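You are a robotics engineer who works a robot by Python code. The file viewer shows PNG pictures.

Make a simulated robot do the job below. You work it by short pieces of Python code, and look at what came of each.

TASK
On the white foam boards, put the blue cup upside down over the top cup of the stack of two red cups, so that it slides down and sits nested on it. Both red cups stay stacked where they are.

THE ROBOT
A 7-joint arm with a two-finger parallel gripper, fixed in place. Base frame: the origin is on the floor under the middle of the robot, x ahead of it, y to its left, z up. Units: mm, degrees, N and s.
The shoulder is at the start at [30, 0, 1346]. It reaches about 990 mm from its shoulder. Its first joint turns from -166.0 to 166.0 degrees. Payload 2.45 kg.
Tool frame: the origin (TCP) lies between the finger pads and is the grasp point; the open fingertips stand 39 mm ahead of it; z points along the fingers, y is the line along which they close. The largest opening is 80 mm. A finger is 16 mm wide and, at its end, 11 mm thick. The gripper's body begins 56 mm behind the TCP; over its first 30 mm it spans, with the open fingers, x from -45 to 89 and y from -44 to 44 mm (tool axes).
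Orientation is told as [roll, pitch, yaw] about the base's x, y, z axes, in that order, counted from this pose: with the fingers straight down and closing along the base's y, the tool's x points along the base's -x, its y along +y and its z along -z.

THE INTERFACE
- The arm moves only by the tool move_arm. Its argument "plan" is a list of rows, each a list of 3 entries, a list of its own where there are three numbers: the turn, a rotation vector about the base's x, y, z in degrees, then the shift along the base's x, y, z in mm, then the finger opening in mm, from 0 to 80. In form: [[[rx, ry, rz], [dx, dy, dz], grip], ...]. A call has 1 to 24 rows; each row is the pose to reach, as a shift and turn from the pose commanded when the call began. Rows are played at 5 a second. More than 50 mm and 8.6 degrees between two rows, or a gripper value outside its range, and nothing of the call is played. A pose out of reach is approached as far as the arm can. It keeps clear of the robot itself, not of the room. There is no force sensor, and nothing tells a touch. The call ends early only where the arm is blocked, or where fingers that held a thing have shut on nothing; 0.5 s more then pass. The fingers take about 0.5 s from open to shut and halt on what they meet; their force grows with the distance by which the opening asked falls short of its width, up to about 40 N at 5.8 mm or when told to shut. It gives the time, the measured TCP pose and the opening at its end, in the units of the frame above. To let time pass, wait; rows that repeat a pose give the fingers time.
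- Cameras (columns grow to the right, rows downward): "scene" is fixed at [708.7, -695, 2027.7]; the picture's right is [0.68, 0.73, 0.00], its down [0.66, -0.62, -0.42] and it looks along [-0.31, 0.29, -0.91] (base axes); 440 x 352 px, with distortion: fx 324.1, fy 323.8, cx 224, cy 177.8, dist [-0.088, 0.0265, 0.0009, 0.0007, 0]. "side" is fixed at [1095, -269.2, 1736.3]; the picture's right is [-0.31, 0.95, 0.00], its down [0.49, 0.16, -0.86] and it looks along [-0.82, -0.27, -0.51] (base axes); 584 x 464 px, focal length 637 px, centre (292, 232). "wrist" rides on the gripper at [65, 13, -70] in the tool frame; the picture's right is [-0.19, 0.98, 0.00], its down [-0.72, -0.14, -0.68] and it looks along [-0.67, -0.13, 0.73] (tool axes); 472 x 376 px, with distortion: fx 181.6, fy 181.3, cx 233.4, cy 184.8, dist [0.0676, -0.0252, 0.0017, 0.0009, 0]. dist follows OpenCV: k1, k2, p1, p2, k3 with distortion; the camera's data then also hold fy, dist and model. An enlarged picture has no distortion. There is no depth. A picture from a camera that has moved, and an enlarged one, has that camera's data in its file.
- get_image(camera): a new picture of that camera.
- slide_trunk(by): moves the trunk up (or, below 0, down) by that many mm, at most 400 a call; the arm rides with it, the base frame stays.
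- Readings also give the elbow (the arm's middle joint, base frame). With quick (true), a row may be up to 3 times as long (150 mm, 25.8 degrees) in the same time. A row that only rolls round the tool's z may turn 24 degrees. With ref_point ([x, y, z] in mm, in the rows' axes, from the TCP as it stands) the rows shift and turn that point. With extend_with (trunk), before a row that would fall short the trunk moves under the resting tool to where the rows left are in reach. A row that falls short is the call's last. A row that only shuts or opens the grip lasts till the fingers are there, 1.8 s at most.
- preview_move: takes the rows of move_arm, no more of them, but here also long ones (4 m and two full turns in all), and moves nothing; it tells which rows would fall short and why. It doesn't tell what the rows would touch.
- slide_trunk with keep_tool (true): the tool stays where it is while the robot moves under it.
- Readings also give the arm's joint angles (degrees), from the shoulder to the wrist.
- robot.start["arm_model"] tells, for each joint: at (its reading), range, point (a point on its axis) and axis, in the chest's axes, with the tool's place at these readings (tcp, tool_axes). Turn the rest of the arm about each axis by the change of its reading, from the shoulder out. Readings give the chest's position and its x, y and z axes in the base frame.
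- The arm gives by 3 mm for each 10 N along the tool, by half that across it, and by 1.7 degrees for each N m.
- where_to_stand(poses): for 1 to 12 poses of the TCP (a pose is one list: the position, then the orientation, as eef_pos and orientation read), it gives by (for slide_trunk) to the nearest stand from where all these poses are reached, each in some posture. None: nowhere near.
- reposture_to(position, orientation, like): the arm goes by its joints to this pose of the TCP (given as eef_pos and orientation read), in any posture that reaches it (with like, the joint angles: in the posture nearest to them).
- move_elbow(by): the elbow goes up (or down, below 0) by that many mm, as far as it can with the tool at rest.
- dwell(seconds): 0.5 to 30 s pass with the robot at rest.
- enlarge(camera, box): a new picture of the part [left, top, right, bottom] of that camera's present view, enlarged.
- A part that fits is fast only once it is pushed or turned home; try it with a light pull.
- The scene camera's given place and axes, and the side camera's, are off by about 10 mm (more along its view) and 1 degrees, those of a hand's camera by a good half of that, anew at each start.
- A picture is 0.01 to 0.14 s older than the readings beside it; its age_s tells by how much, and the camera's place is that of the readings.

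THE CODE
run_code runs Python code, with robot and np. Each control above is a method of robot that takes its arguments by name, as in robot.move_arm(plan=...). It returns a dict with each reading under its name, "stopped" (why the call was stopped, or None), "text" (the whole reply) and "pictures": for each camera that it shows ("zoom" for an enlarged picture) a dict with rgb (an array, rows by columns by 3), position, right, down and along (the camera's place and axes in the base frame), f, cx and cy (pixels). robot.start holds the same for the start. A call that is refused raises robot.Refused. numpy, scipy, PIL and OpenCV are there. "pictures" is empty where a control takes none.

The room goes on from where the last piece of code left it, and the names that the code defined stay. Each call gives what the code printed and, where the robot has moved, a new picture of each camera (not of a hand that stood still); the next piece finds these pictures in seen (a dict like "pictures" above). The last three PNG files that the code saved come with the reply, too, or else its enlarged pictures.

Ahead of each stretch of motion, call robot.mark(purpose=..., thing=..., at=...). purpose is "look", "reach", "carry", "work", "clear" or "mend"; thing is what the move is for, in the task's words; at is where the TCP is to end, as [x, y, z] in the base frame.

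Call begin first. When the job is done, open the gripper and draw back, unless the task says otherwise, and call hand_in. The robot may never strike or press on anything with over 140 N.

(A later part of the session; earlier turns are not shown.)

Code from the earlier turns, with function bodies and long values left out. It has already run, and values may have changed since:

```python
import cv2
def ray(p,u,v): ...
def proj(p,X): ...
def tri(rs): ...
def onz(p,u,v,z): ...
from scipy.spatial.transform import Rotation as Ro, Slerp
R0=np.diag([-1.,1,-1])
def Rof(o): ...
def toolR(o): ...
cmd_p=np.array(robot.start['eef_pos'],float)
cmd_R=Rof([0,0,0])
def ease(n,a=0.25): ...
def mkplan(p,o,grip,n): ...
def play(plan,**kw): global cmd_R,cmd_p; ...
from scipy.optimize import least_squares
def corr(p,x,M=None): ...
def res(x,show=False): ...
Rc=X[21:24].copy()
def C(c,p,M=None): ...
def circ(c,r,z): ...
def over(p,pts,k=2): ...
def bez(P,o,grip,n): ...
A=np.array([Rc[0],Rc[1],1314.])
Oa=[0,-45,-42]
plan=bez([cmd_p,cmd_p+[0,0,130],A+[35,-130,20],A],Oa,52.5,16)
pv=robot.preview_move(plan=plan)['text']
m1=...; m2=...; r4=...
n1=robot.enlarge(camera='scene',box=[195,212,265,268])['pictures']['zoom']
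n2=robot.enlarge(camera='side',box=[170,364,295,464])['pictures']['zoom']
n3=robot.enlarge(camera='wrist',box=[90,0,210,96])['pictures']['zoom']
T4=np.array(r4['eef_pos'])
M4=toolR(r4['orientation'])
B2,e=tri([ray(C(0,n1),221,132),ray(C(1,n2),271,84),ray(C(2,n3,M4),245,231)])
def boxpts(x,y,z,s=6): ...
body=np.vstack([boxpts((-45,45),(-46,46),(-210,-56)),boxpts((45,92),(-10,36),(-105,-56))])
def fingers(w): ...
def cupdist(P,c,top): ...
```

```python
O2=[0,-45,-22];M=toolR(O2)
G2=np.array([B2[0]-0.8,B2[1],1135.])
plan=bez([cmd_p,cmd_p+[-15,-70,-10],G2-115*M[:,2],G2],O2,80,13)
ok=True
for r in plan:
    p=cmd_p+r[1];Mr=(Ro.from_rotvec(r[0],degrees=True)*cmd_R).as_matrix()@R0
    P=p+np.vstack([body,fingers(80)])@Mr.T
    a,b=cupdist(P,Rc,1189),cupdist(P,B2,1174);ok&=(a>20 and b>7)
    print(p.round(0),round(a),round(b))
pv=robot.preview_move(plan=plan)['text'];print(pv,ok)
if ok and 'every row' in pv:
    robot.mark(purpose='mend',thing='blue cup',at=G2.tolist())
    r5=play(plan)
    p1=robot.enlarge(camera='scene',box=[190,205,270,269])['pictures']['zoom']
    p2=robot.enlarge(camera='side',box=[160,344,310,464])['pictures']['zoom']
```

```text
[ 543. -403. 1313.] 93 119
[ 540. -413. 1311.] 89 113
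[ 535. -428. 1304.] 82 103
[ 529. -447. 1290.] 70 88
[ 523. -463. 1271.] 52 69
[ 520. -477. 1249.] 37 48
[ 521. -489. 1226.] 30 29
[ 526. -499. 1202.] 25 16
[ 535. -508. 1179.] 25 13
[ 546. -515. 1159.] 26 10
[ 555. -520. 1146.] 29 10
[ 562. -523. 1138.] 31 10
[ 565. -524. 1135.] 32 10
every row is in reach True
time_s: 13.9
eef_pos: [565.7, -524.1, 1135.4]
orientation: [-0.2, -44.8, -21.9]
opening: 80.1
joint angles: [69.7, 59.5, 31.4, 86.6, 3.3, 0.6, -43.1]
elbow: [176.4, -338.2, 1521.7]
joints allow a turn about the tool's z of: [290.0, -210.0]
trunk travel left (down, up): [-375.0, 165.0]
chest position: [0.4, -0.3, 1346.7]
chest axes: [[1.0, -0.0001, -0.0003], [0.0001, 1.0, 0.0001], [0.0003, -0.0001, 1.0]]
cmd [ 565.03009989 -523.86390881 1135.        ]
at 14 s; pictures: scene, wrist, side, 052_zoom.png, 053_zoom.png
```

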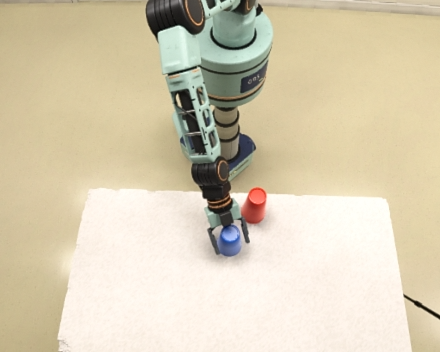

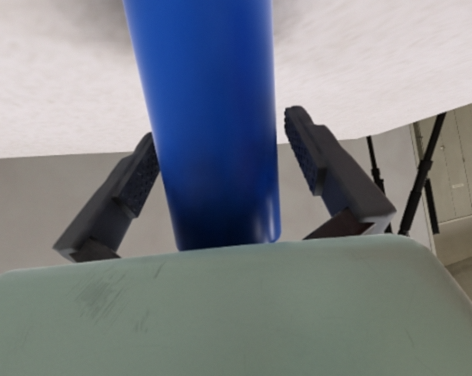

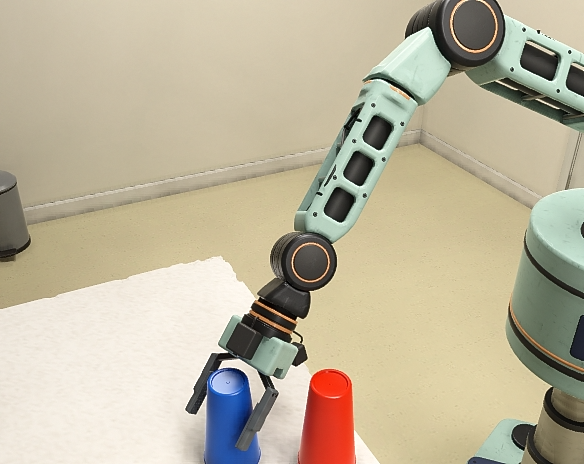

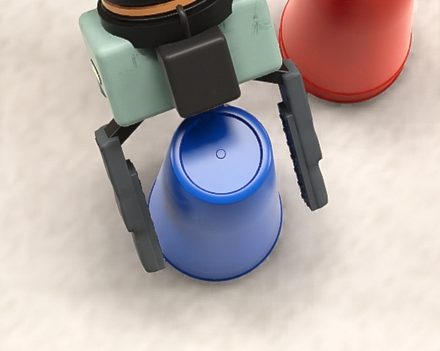

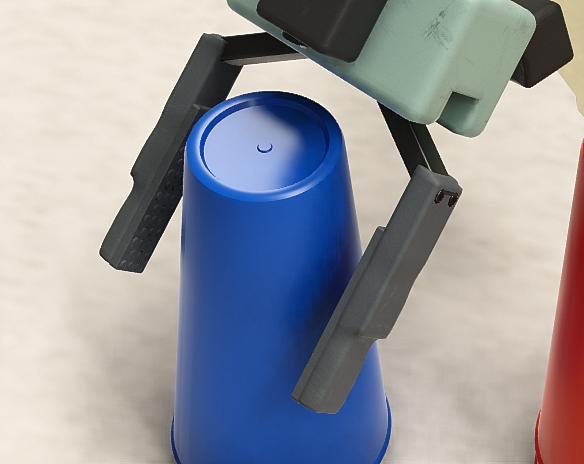

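```python
robot.mark(purpose='mend',thing='blue cup',at=G2.tolist())
r6=play([[[0,0,0],[0,0,0],0]])
p3=robot.enlarge(camera='scene',box=[190,205,270,269])['pictures']['zoom']
e=robot.enlarge(camera='side',box=[160,344,310,464]);p4=e['pictures']['zoom'];print(e['text'])
```

```text
time_s: 15.4
eef_pos: [565.9, -524.0, 1135.4]
orientation: [-0.2, -44.7, -21.9]
opening: 56.9
joint angles: [69.6, 59.5, 31.3, 86.6, 3.3, 0.7, -43.0]
elbow: [179.0, -336.4, 1520.3]
joints allow a turn about the tool's z of: [290.0, -210.0]
trunk travel left (down, up): [-375.0, 165.0]
chest position: [0.4, -0.4, 1346.7]
chest axes: [[1.0, -0.0001, -0.0003], [0.0001, 1.0, 0.0002], [0.0003, -0.0002, 1.0]]
cmd [ 565.03009989 -523.86390881 1135.        ]
3.87 times; it has an f, cx and cy of its own
at 15 s; pictures: scene, wrist, side, 056_zoom.png, 057_zoom.png
```

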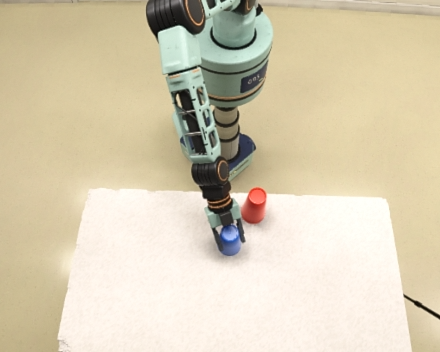

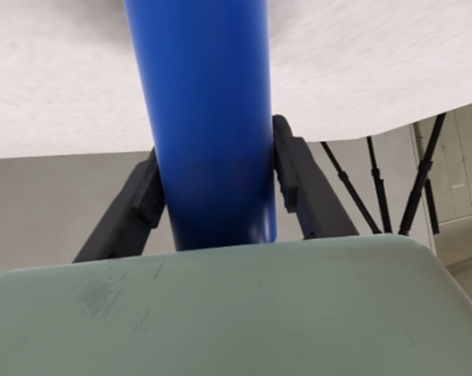

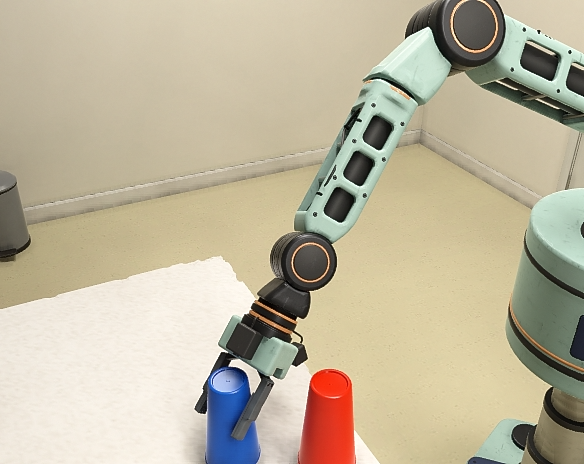

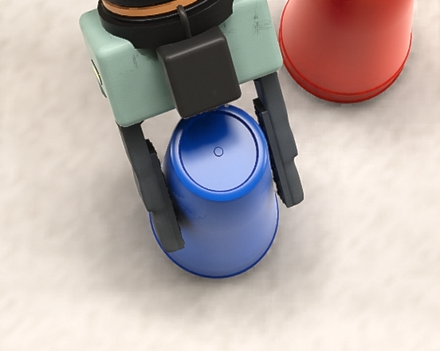

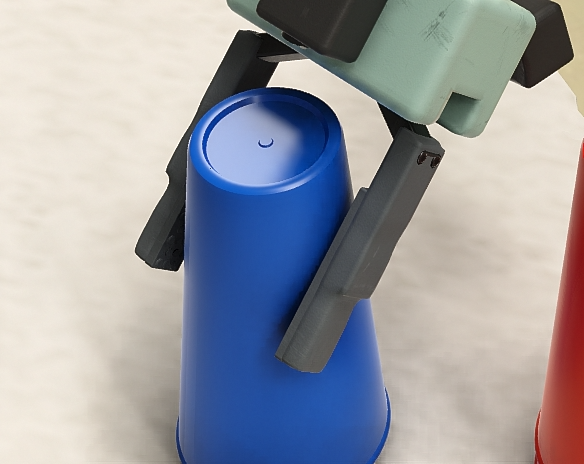

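```python
seen6=dict(seen)
robot.mark(purpose='carry',thing='blue cup',at=[Rc[0],Rc[1],1166.])
r7=play(mkplan(cmd_p+[0,0,25],O2,0,5))
p5=robot.enlarge(camera='scene',box=[190,205,270,269])['pictures']['zoom']
p6=robot.enlarge(camera='side',box=[160,344,310,464])['pictures']['zoom']
```

```text
time_s: 16.8
eef_pos: [565.4, -523.5, 1160.3]
orientation: [-0.2, -44.7, -21.9]
opening: 56.9
joint angles: [69.5, 56.8, 31.0, 87.0, 3.9, 2.5, -42.1]
elbow: [175.2, -328.0, 1540.0]
joints allow a turn about the tool's z of: [280.0, -200.0]
trunk travel left (down, up): [-375.0, 165.0]
chest position: [0.4, -0.4, 1346.7]
chest axes: [[1.0, -0.0001, -0.0003], [0.0001, 1.0, 0.0002], [0.0003, -0.0002, 1.0]]
cmd [ 565.03009989 -523.86390881 1160.        ]
at 17 s; pictures: scene, wrist, side, 060_zoom.png, 061_zoom.png
```

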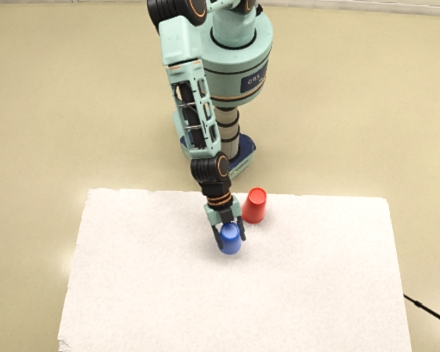

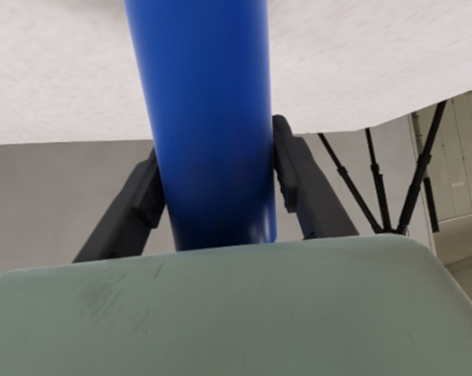

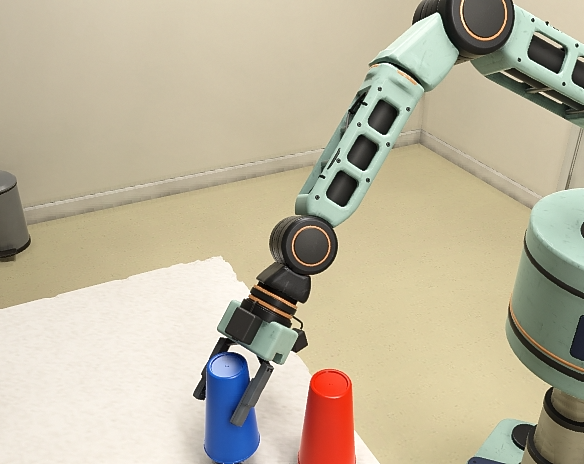

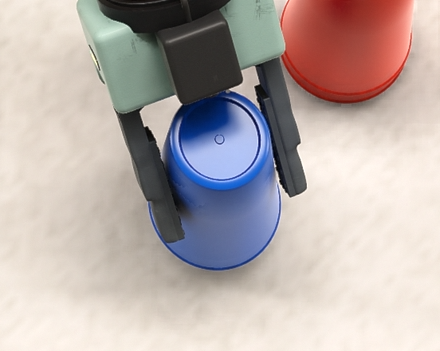

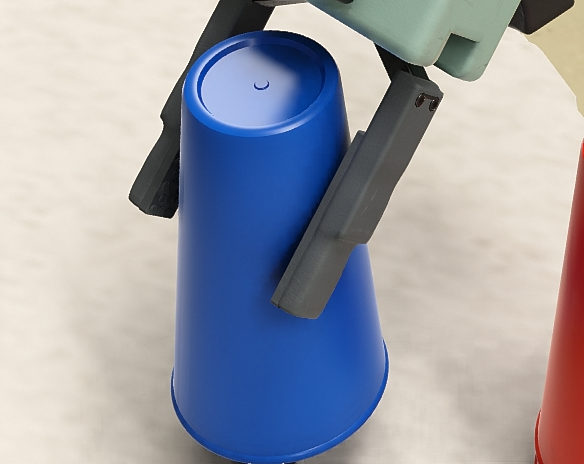

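```python
seen7=dict(seen)
a=tri([ray(C(0,p3),218.5,151.5),ray(C(1,p4),265.5,142)]);b=tri([ray(C(0,p5),219.5,139),ray(C(1,p6),261,84.5)])
print(a,b,a[0]-r6['eef_pos'],b[0]-r7['eef_pos'])
def bluemask(im):
    im=im.astype(int);return (im[...,2]-im[...,0]>50)
def edges(im):
    m=bluemask(im);return [(v,int(np.where(m[v])[0].min()),int(np.where(m[v])[0].max())) for v in (5,50,100) if m[v].any()]
print(edges(seen6['wrist']['rgb']),edges(seen7['wrist']['rgb']))
q=robot.enlarge(camera='side',box=[185,400,275,464])
```

```text
(array([ 564.19036249, -524.33101199, 1172.34282486]), [0.0, 0.0]) (array([ 564.34129453, -524.60294183, 1196.94105134]), [0.0, 0.0]) [-1.70963751 -0.33101199 36.94282486] [-1.05870547 -1.10294183 36.64105134]
[(5, 125, 265), (50, 135, 267), (100, 146, 268)] [(5, 125, 265), (50, 135, 267), (100, 146, 269)]
at 17 s; pictures: 063_zoom.png
```

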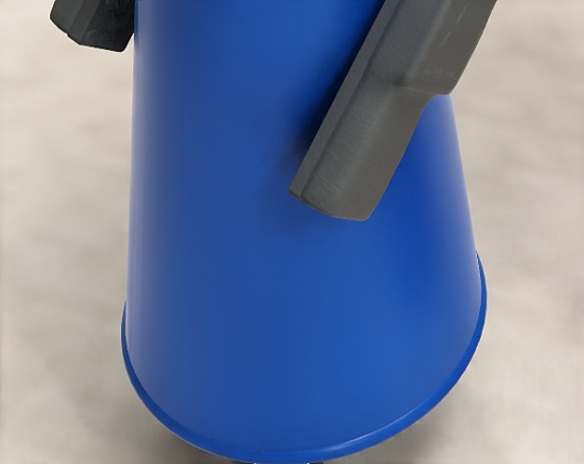

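```python
off=np.array([-1.0,-0.7])  # cup axis minus commanded TCP
A=np.array([Rc[0]-off[0],Rc[1]-off[1],1301.])
plan=bez([cmd_p,cmd_p+[0,0,140],A+[17,-100,22],A],O2,0,14)
ok=True
for r in plan:
    p=cmd_p+r[1];d=cupdist(circ(p[:2]+off,38.5,p[2]-98),Rc,1189);ok&=d>11
    print(p.round(0),round(d))
pv=robot.preview_move(plan=plan)['text'];print(pv,ok)
if ok and 'every row' in pv:
    robot.mark(purpose='carry',thing='blue cup',at=[A[0],A[1],1166.])
    r8=play(plan)
    u1=robot.enlarge(camera='scene',box=[220,160,305,228])['pictures']['zoom']
    u2=robot.enlarge(camera='side',box=[220,250,440,425])['pictures']['zoom']
```

```text
[ 565. -524. 1164.] 53
[ 565. -524. 1173.] 54
[ 565. -523. 1188.] 55
[ 565. -522. 1209.] 56
[ 564. -520. 1233.] 55
[ 564. -515. 1257.] 53
[ 562. -507. 1279.] 46
[ 560. -491. 1298.] 32
[ 556. -469. 1307.] 21
[ 552. -445. 1308.] 21
[ 549. -425. 1306.] 19
[ 547. -411. 1304.] 17
[ 545. -402. 1302.] 17
[ 544. -398. 1301.] 19
every row is in reach True
time_s: 20.0
eef_pos: [543.7, -399.6, 1301.2]
orientation: [-0.2, -44.7, -21.9]
opening: 56.9
joint angles: [66.4, 31.1, 31.2, 107.8, 9.8, 2.5, -32.8]
elbow: [143.7, -212.2, 1675.5]
joints allow a turn about the tool's z of: [270.0, -220.0]
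trunk travel left (down, up): [-375.0, 165.0]
chest position: [-0.8, -0.7, 1345.4]
chest axes: [[1.0, -0.0001, -0.0003], [0.0001, 1.0, 0.0001], [0.0003, -0.0001, 1.0]]
cmd [ 544.47439078 -397.93413773 1301.        ]
at 20 s; pictures: scene, wrist, side, 066_zoom.png, 067_zoom.png
```

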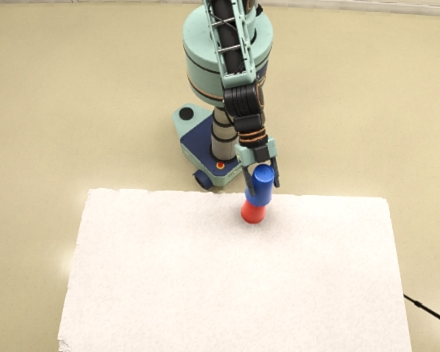

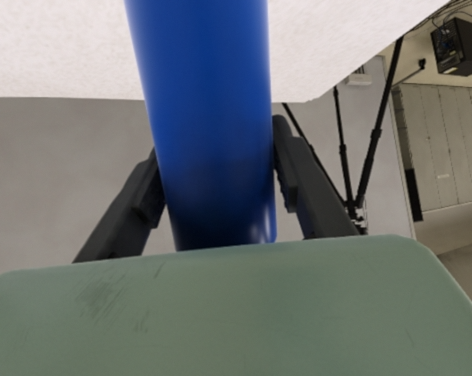

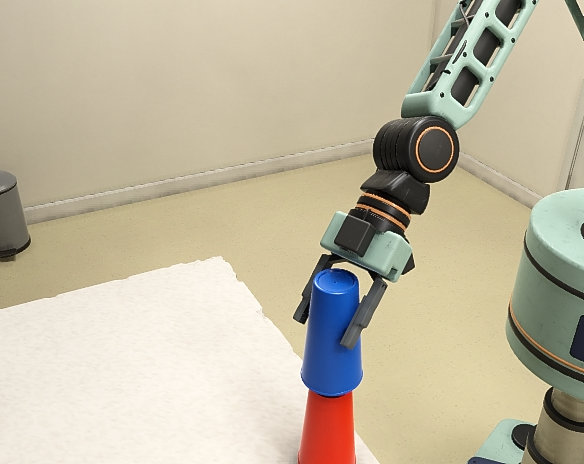

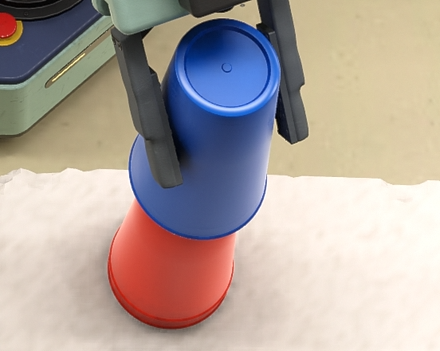

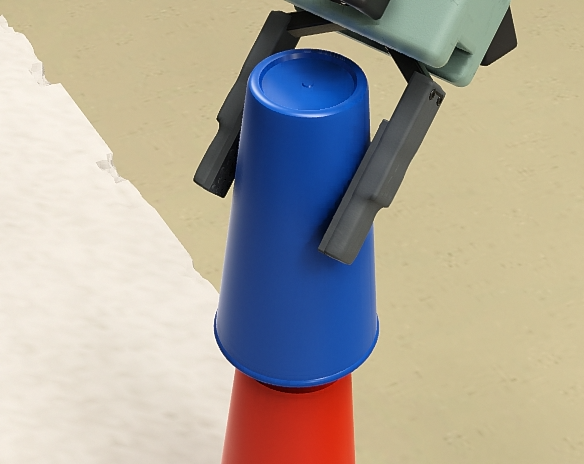

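```python
seen8=dict(seen)
top,e=tri([ray(C(0,u1),227,67),ray(C(1,u2),307,84.5)]);print(top,e,top-Rc,edges(seen8['wrist']['rgb']))
def rimpts(p,vmin):
    m=bluemask(p['rgb']).astype(np.uint8)
    cs,_=cv2.findContours(m,cv2.RETR_EXTERNAL,cv2.CHAIN_APPROX_NONE);c=max(cs,key=cv2.contourArea)[:,0]
    return c[c[:,1]>vmin][::4]+0.5
sets=[(C(0,u1),rimpts(u1,192)),(C(1,u2),rimpts(u2,328))]
def f(x): return [np.linalg.norm(onz(p,u,v,x[2])[:2]-x[:2])-x[3] for p,P in sets for u,v in P]
s=least_squares(f,[Rc[0],Rc[1],1203,38],loss='soft_l1');print(s.x,np.std(s.fun),s.x[:2]-Rc[:2])
```

```text
[ 543.87014771 -398.8619406  1336.90060888] [0.0, 0.0] [  0.39575693  -0.22780286 150.40726287] [(5, 127, 265), (50, 136, 267), (100, 146, 270)]
[ 544.86509886 -398.63892559 1204.31985086   35.65066764] 1.0393393817899614 [ 1.39070808 -0.00478786]
at 20 s; pictures: none, as the robot has not moved
```

```python
D=np.array([cmd_p[0]-0.5,cmd_p[1],1167.0])
plan=mkplan(D,O2,0,12)
pv=robot.preview_move(plan=plan)['text'];print(pv)
if 'every row' in pv:
    robot.mark(purpose='carry',thing='blue cup',at=D.tolist())
    r9=play(plan)
    v1=robot.enlarge(camera='scene',box=[225,175,285,235])['pictures']['zoom']
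    v2=robot.enlarge(camera='side',box=[250,334,414,464])['pictures']['zoom']
```

```text
every row is in reach
time_s: 23.1
eef_pos: [545.3, -398.1, 1171.3]
orientation: [-0.3, -44.8, -21.7]
opening: 58.4
joint angles: [67.5, 46.8, 33.0, 109.7, 12.2, -12.7, -43.4]
elbow: [169.0, -286.6, 1597.6]
joints allow a turn about the tool's z of: [320.0, -290.0]
trunk travel left (down, up): [-375.0, 165.0]
chest position: [-0.9, 1.2, 1345.1]
chest axes: [[1.0, -0.0001, 0.0001], [0.0001, 1.0, -0.0002], [-0.0001, 0.0002, 1.0]]
cmd [ 543.97439078 -397.93413773 1167.        ]
at 23 s; pictures: scene, wrist, side, 071_zoom.png, 072_zoom.png
```

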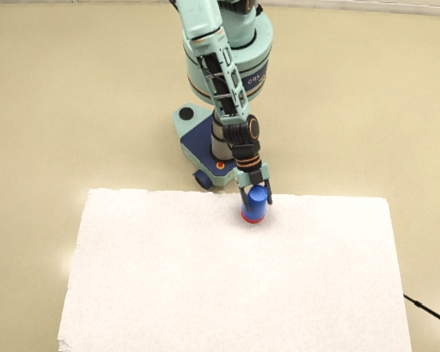

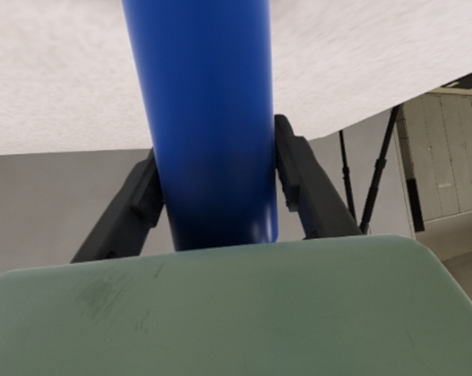

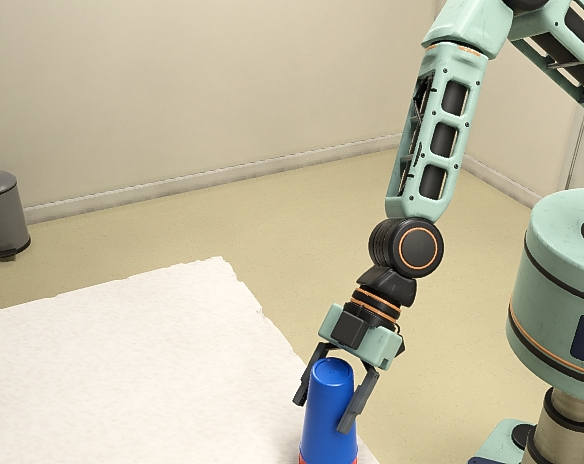

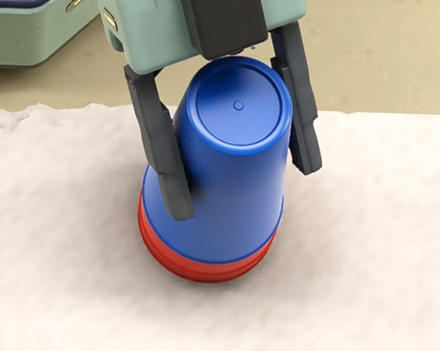

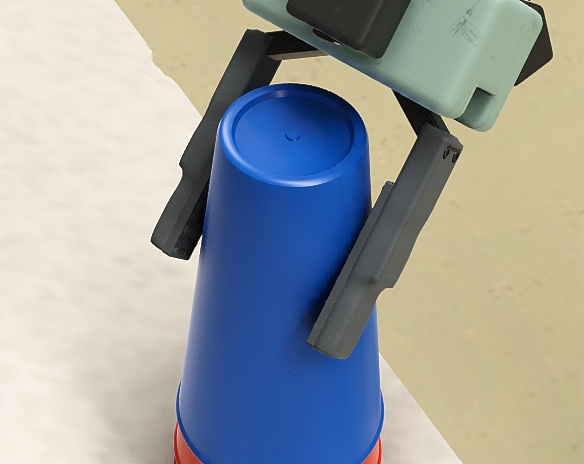

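```python
print('held',tri([ray(C(0,v1),238,105),ray(C(1,v2),293,136)])[0]-Rc)
robot.mark(purpose='clear',thing='blue cup',at=cmd_p.tolist())
r10=play([[[0,0,0],[0,0,0],80]])
v3=robot.enlarge(camera='scene',box=[225,175,285,235])['pictures']['zoom']
v4=robot.enlarge(camera='side',box=[250,334,414,464])['pictures']['zoom']
```

```text
held [-0.86206119  0.76420334 19.10978026]
time_s: 24.1
eef_pos: [544.1, -398.8, 1167.4]
orientation: [-0.1, -45.1, -22.0]
opening: 80.3
joint angles: [68.1, 47.3, 33.6, 109.8, 11.7, -13.3, -43.4]
elbow: [172.0, -290.1, 1598.6]
joints allow a turn about the tool's z of: [320.0, -290.0]
trunk travel left (down, up): [-375.0, 165.0]
chest position: [0.9, -0.2, 1345.6]
chest axes: [[1.0, -0.0001, -0.0004], [0.0001, 1.0, 0.0002], [0.0004, -0.0002, 1.0]]
cmd [ 543.97439078 -397.93413773 1167.        ]
at 24 s; pictures: scene, wrist, side, 075_zoom.png, 076_zoom.png
```

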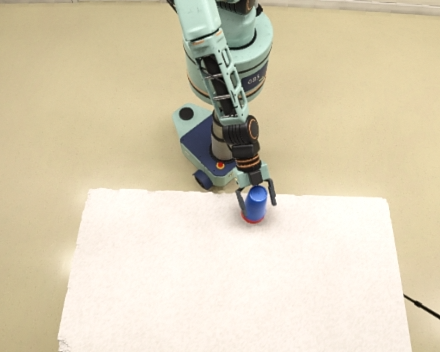

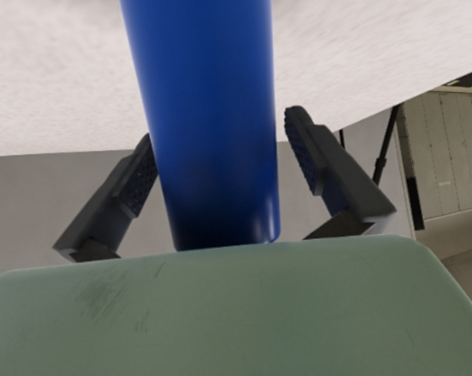

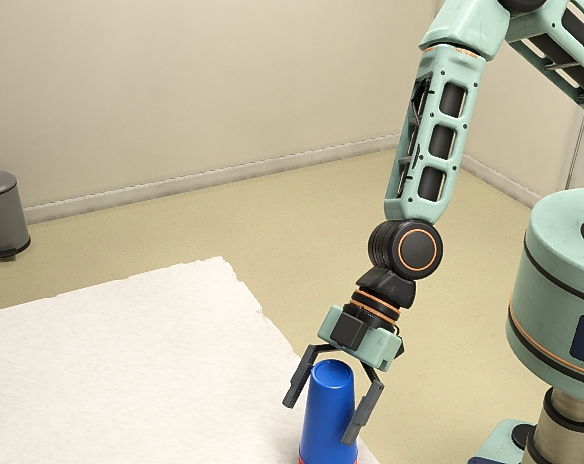

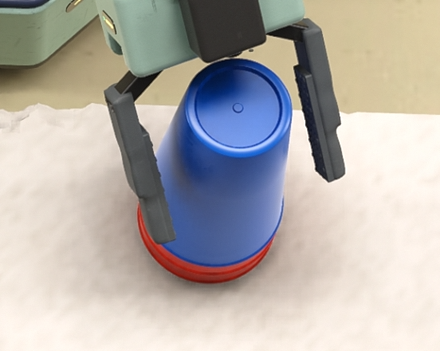

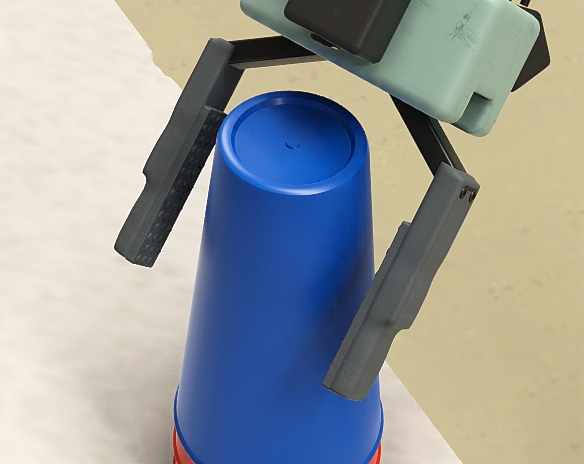

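```python
d=tri([ray(C(0,v3),237.5,107.5),ray(C(1,v4),292.5,143.5)])[0]-Rc;print(d)
if abs(d[2]-15.2)<1.5:
    E=cmd_p-140*toolR(O2)[:,2]+[0,0,15]
    plan=mkplan(E,O2,80,7)
    pv=robot.preview_move(plan=plan)['text'];print(pv)
    if 'every row' in pv:
        robot.mark(purpose='clear',thing='blue cup',at=E.tolist())
        r11=play(plan)
        v5=robot.enlarge(camera='scene',box=[225,175,285,235])['pictures']['zoom']
        v6=robot.enlarge(camera='side',box=[250,334,414,464])['pictures']['zoom']
```

```text
[-0.77123362  0.79799128 15.87895194]
every row is in reach
time_s: 26.2
eef_pos: [452.6, -360.8, 1282.3]
orientation: [-0.1, -45.1, -21.9]
opening: 80.3
joint angles: [87.5, 28.1, 48.5, 125.4, 8.4, -6.5, -37.3]
elbow: [69.8, -214.5, 1690.6]
joints allow a turn about the tool's z of: [320.0, -220.0]
trunk travel left (down, up): [-375.0, 165.0]
chest position: [0.7, -0.1, 1345.6]
chest axes: [[1.0, -0.0001, -0.0002], [0.0001, 1.0, 0.0001], [0.0002, -0.0001, 1.0]]
cmd [ 452.18787204 -360.84997699 1280.99494937]
at 26 s; pictures: scene, wrist, side, 080_zoom.png, 081_zoom.png
```

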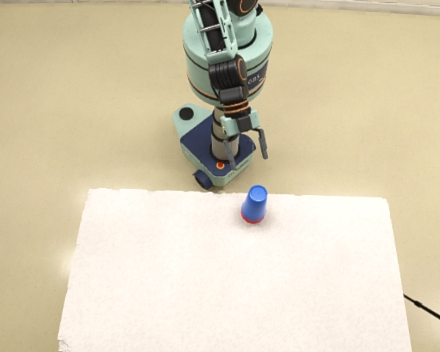

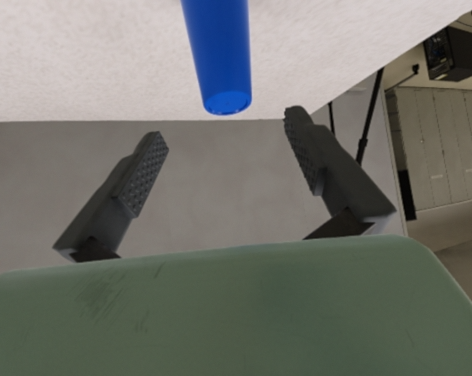

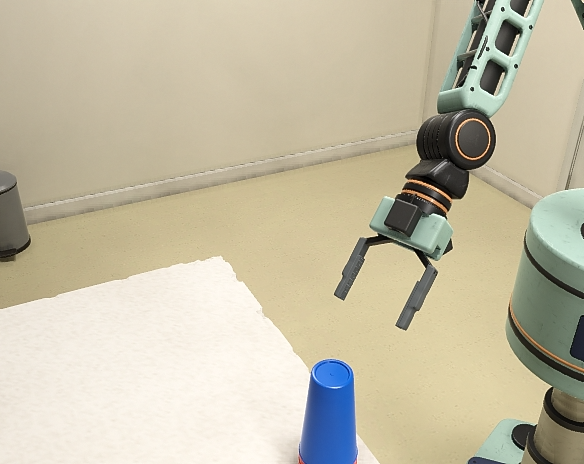

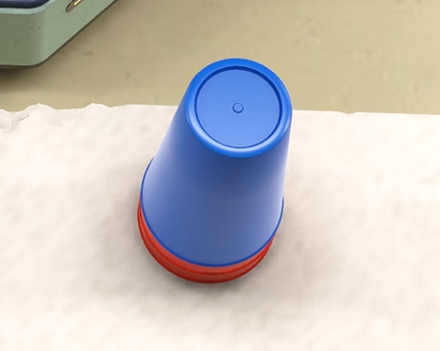

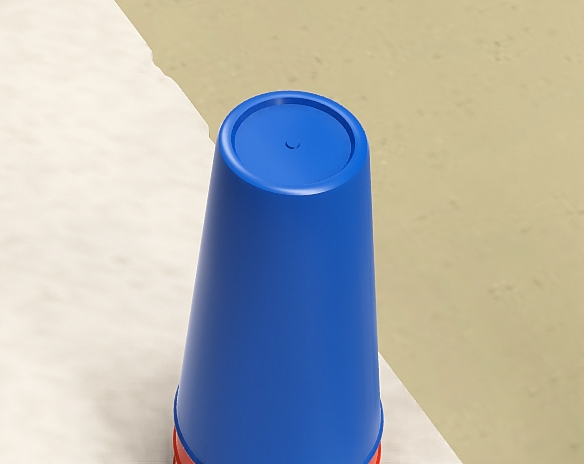

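Request:
hand_in()

```text
Handed in.
```

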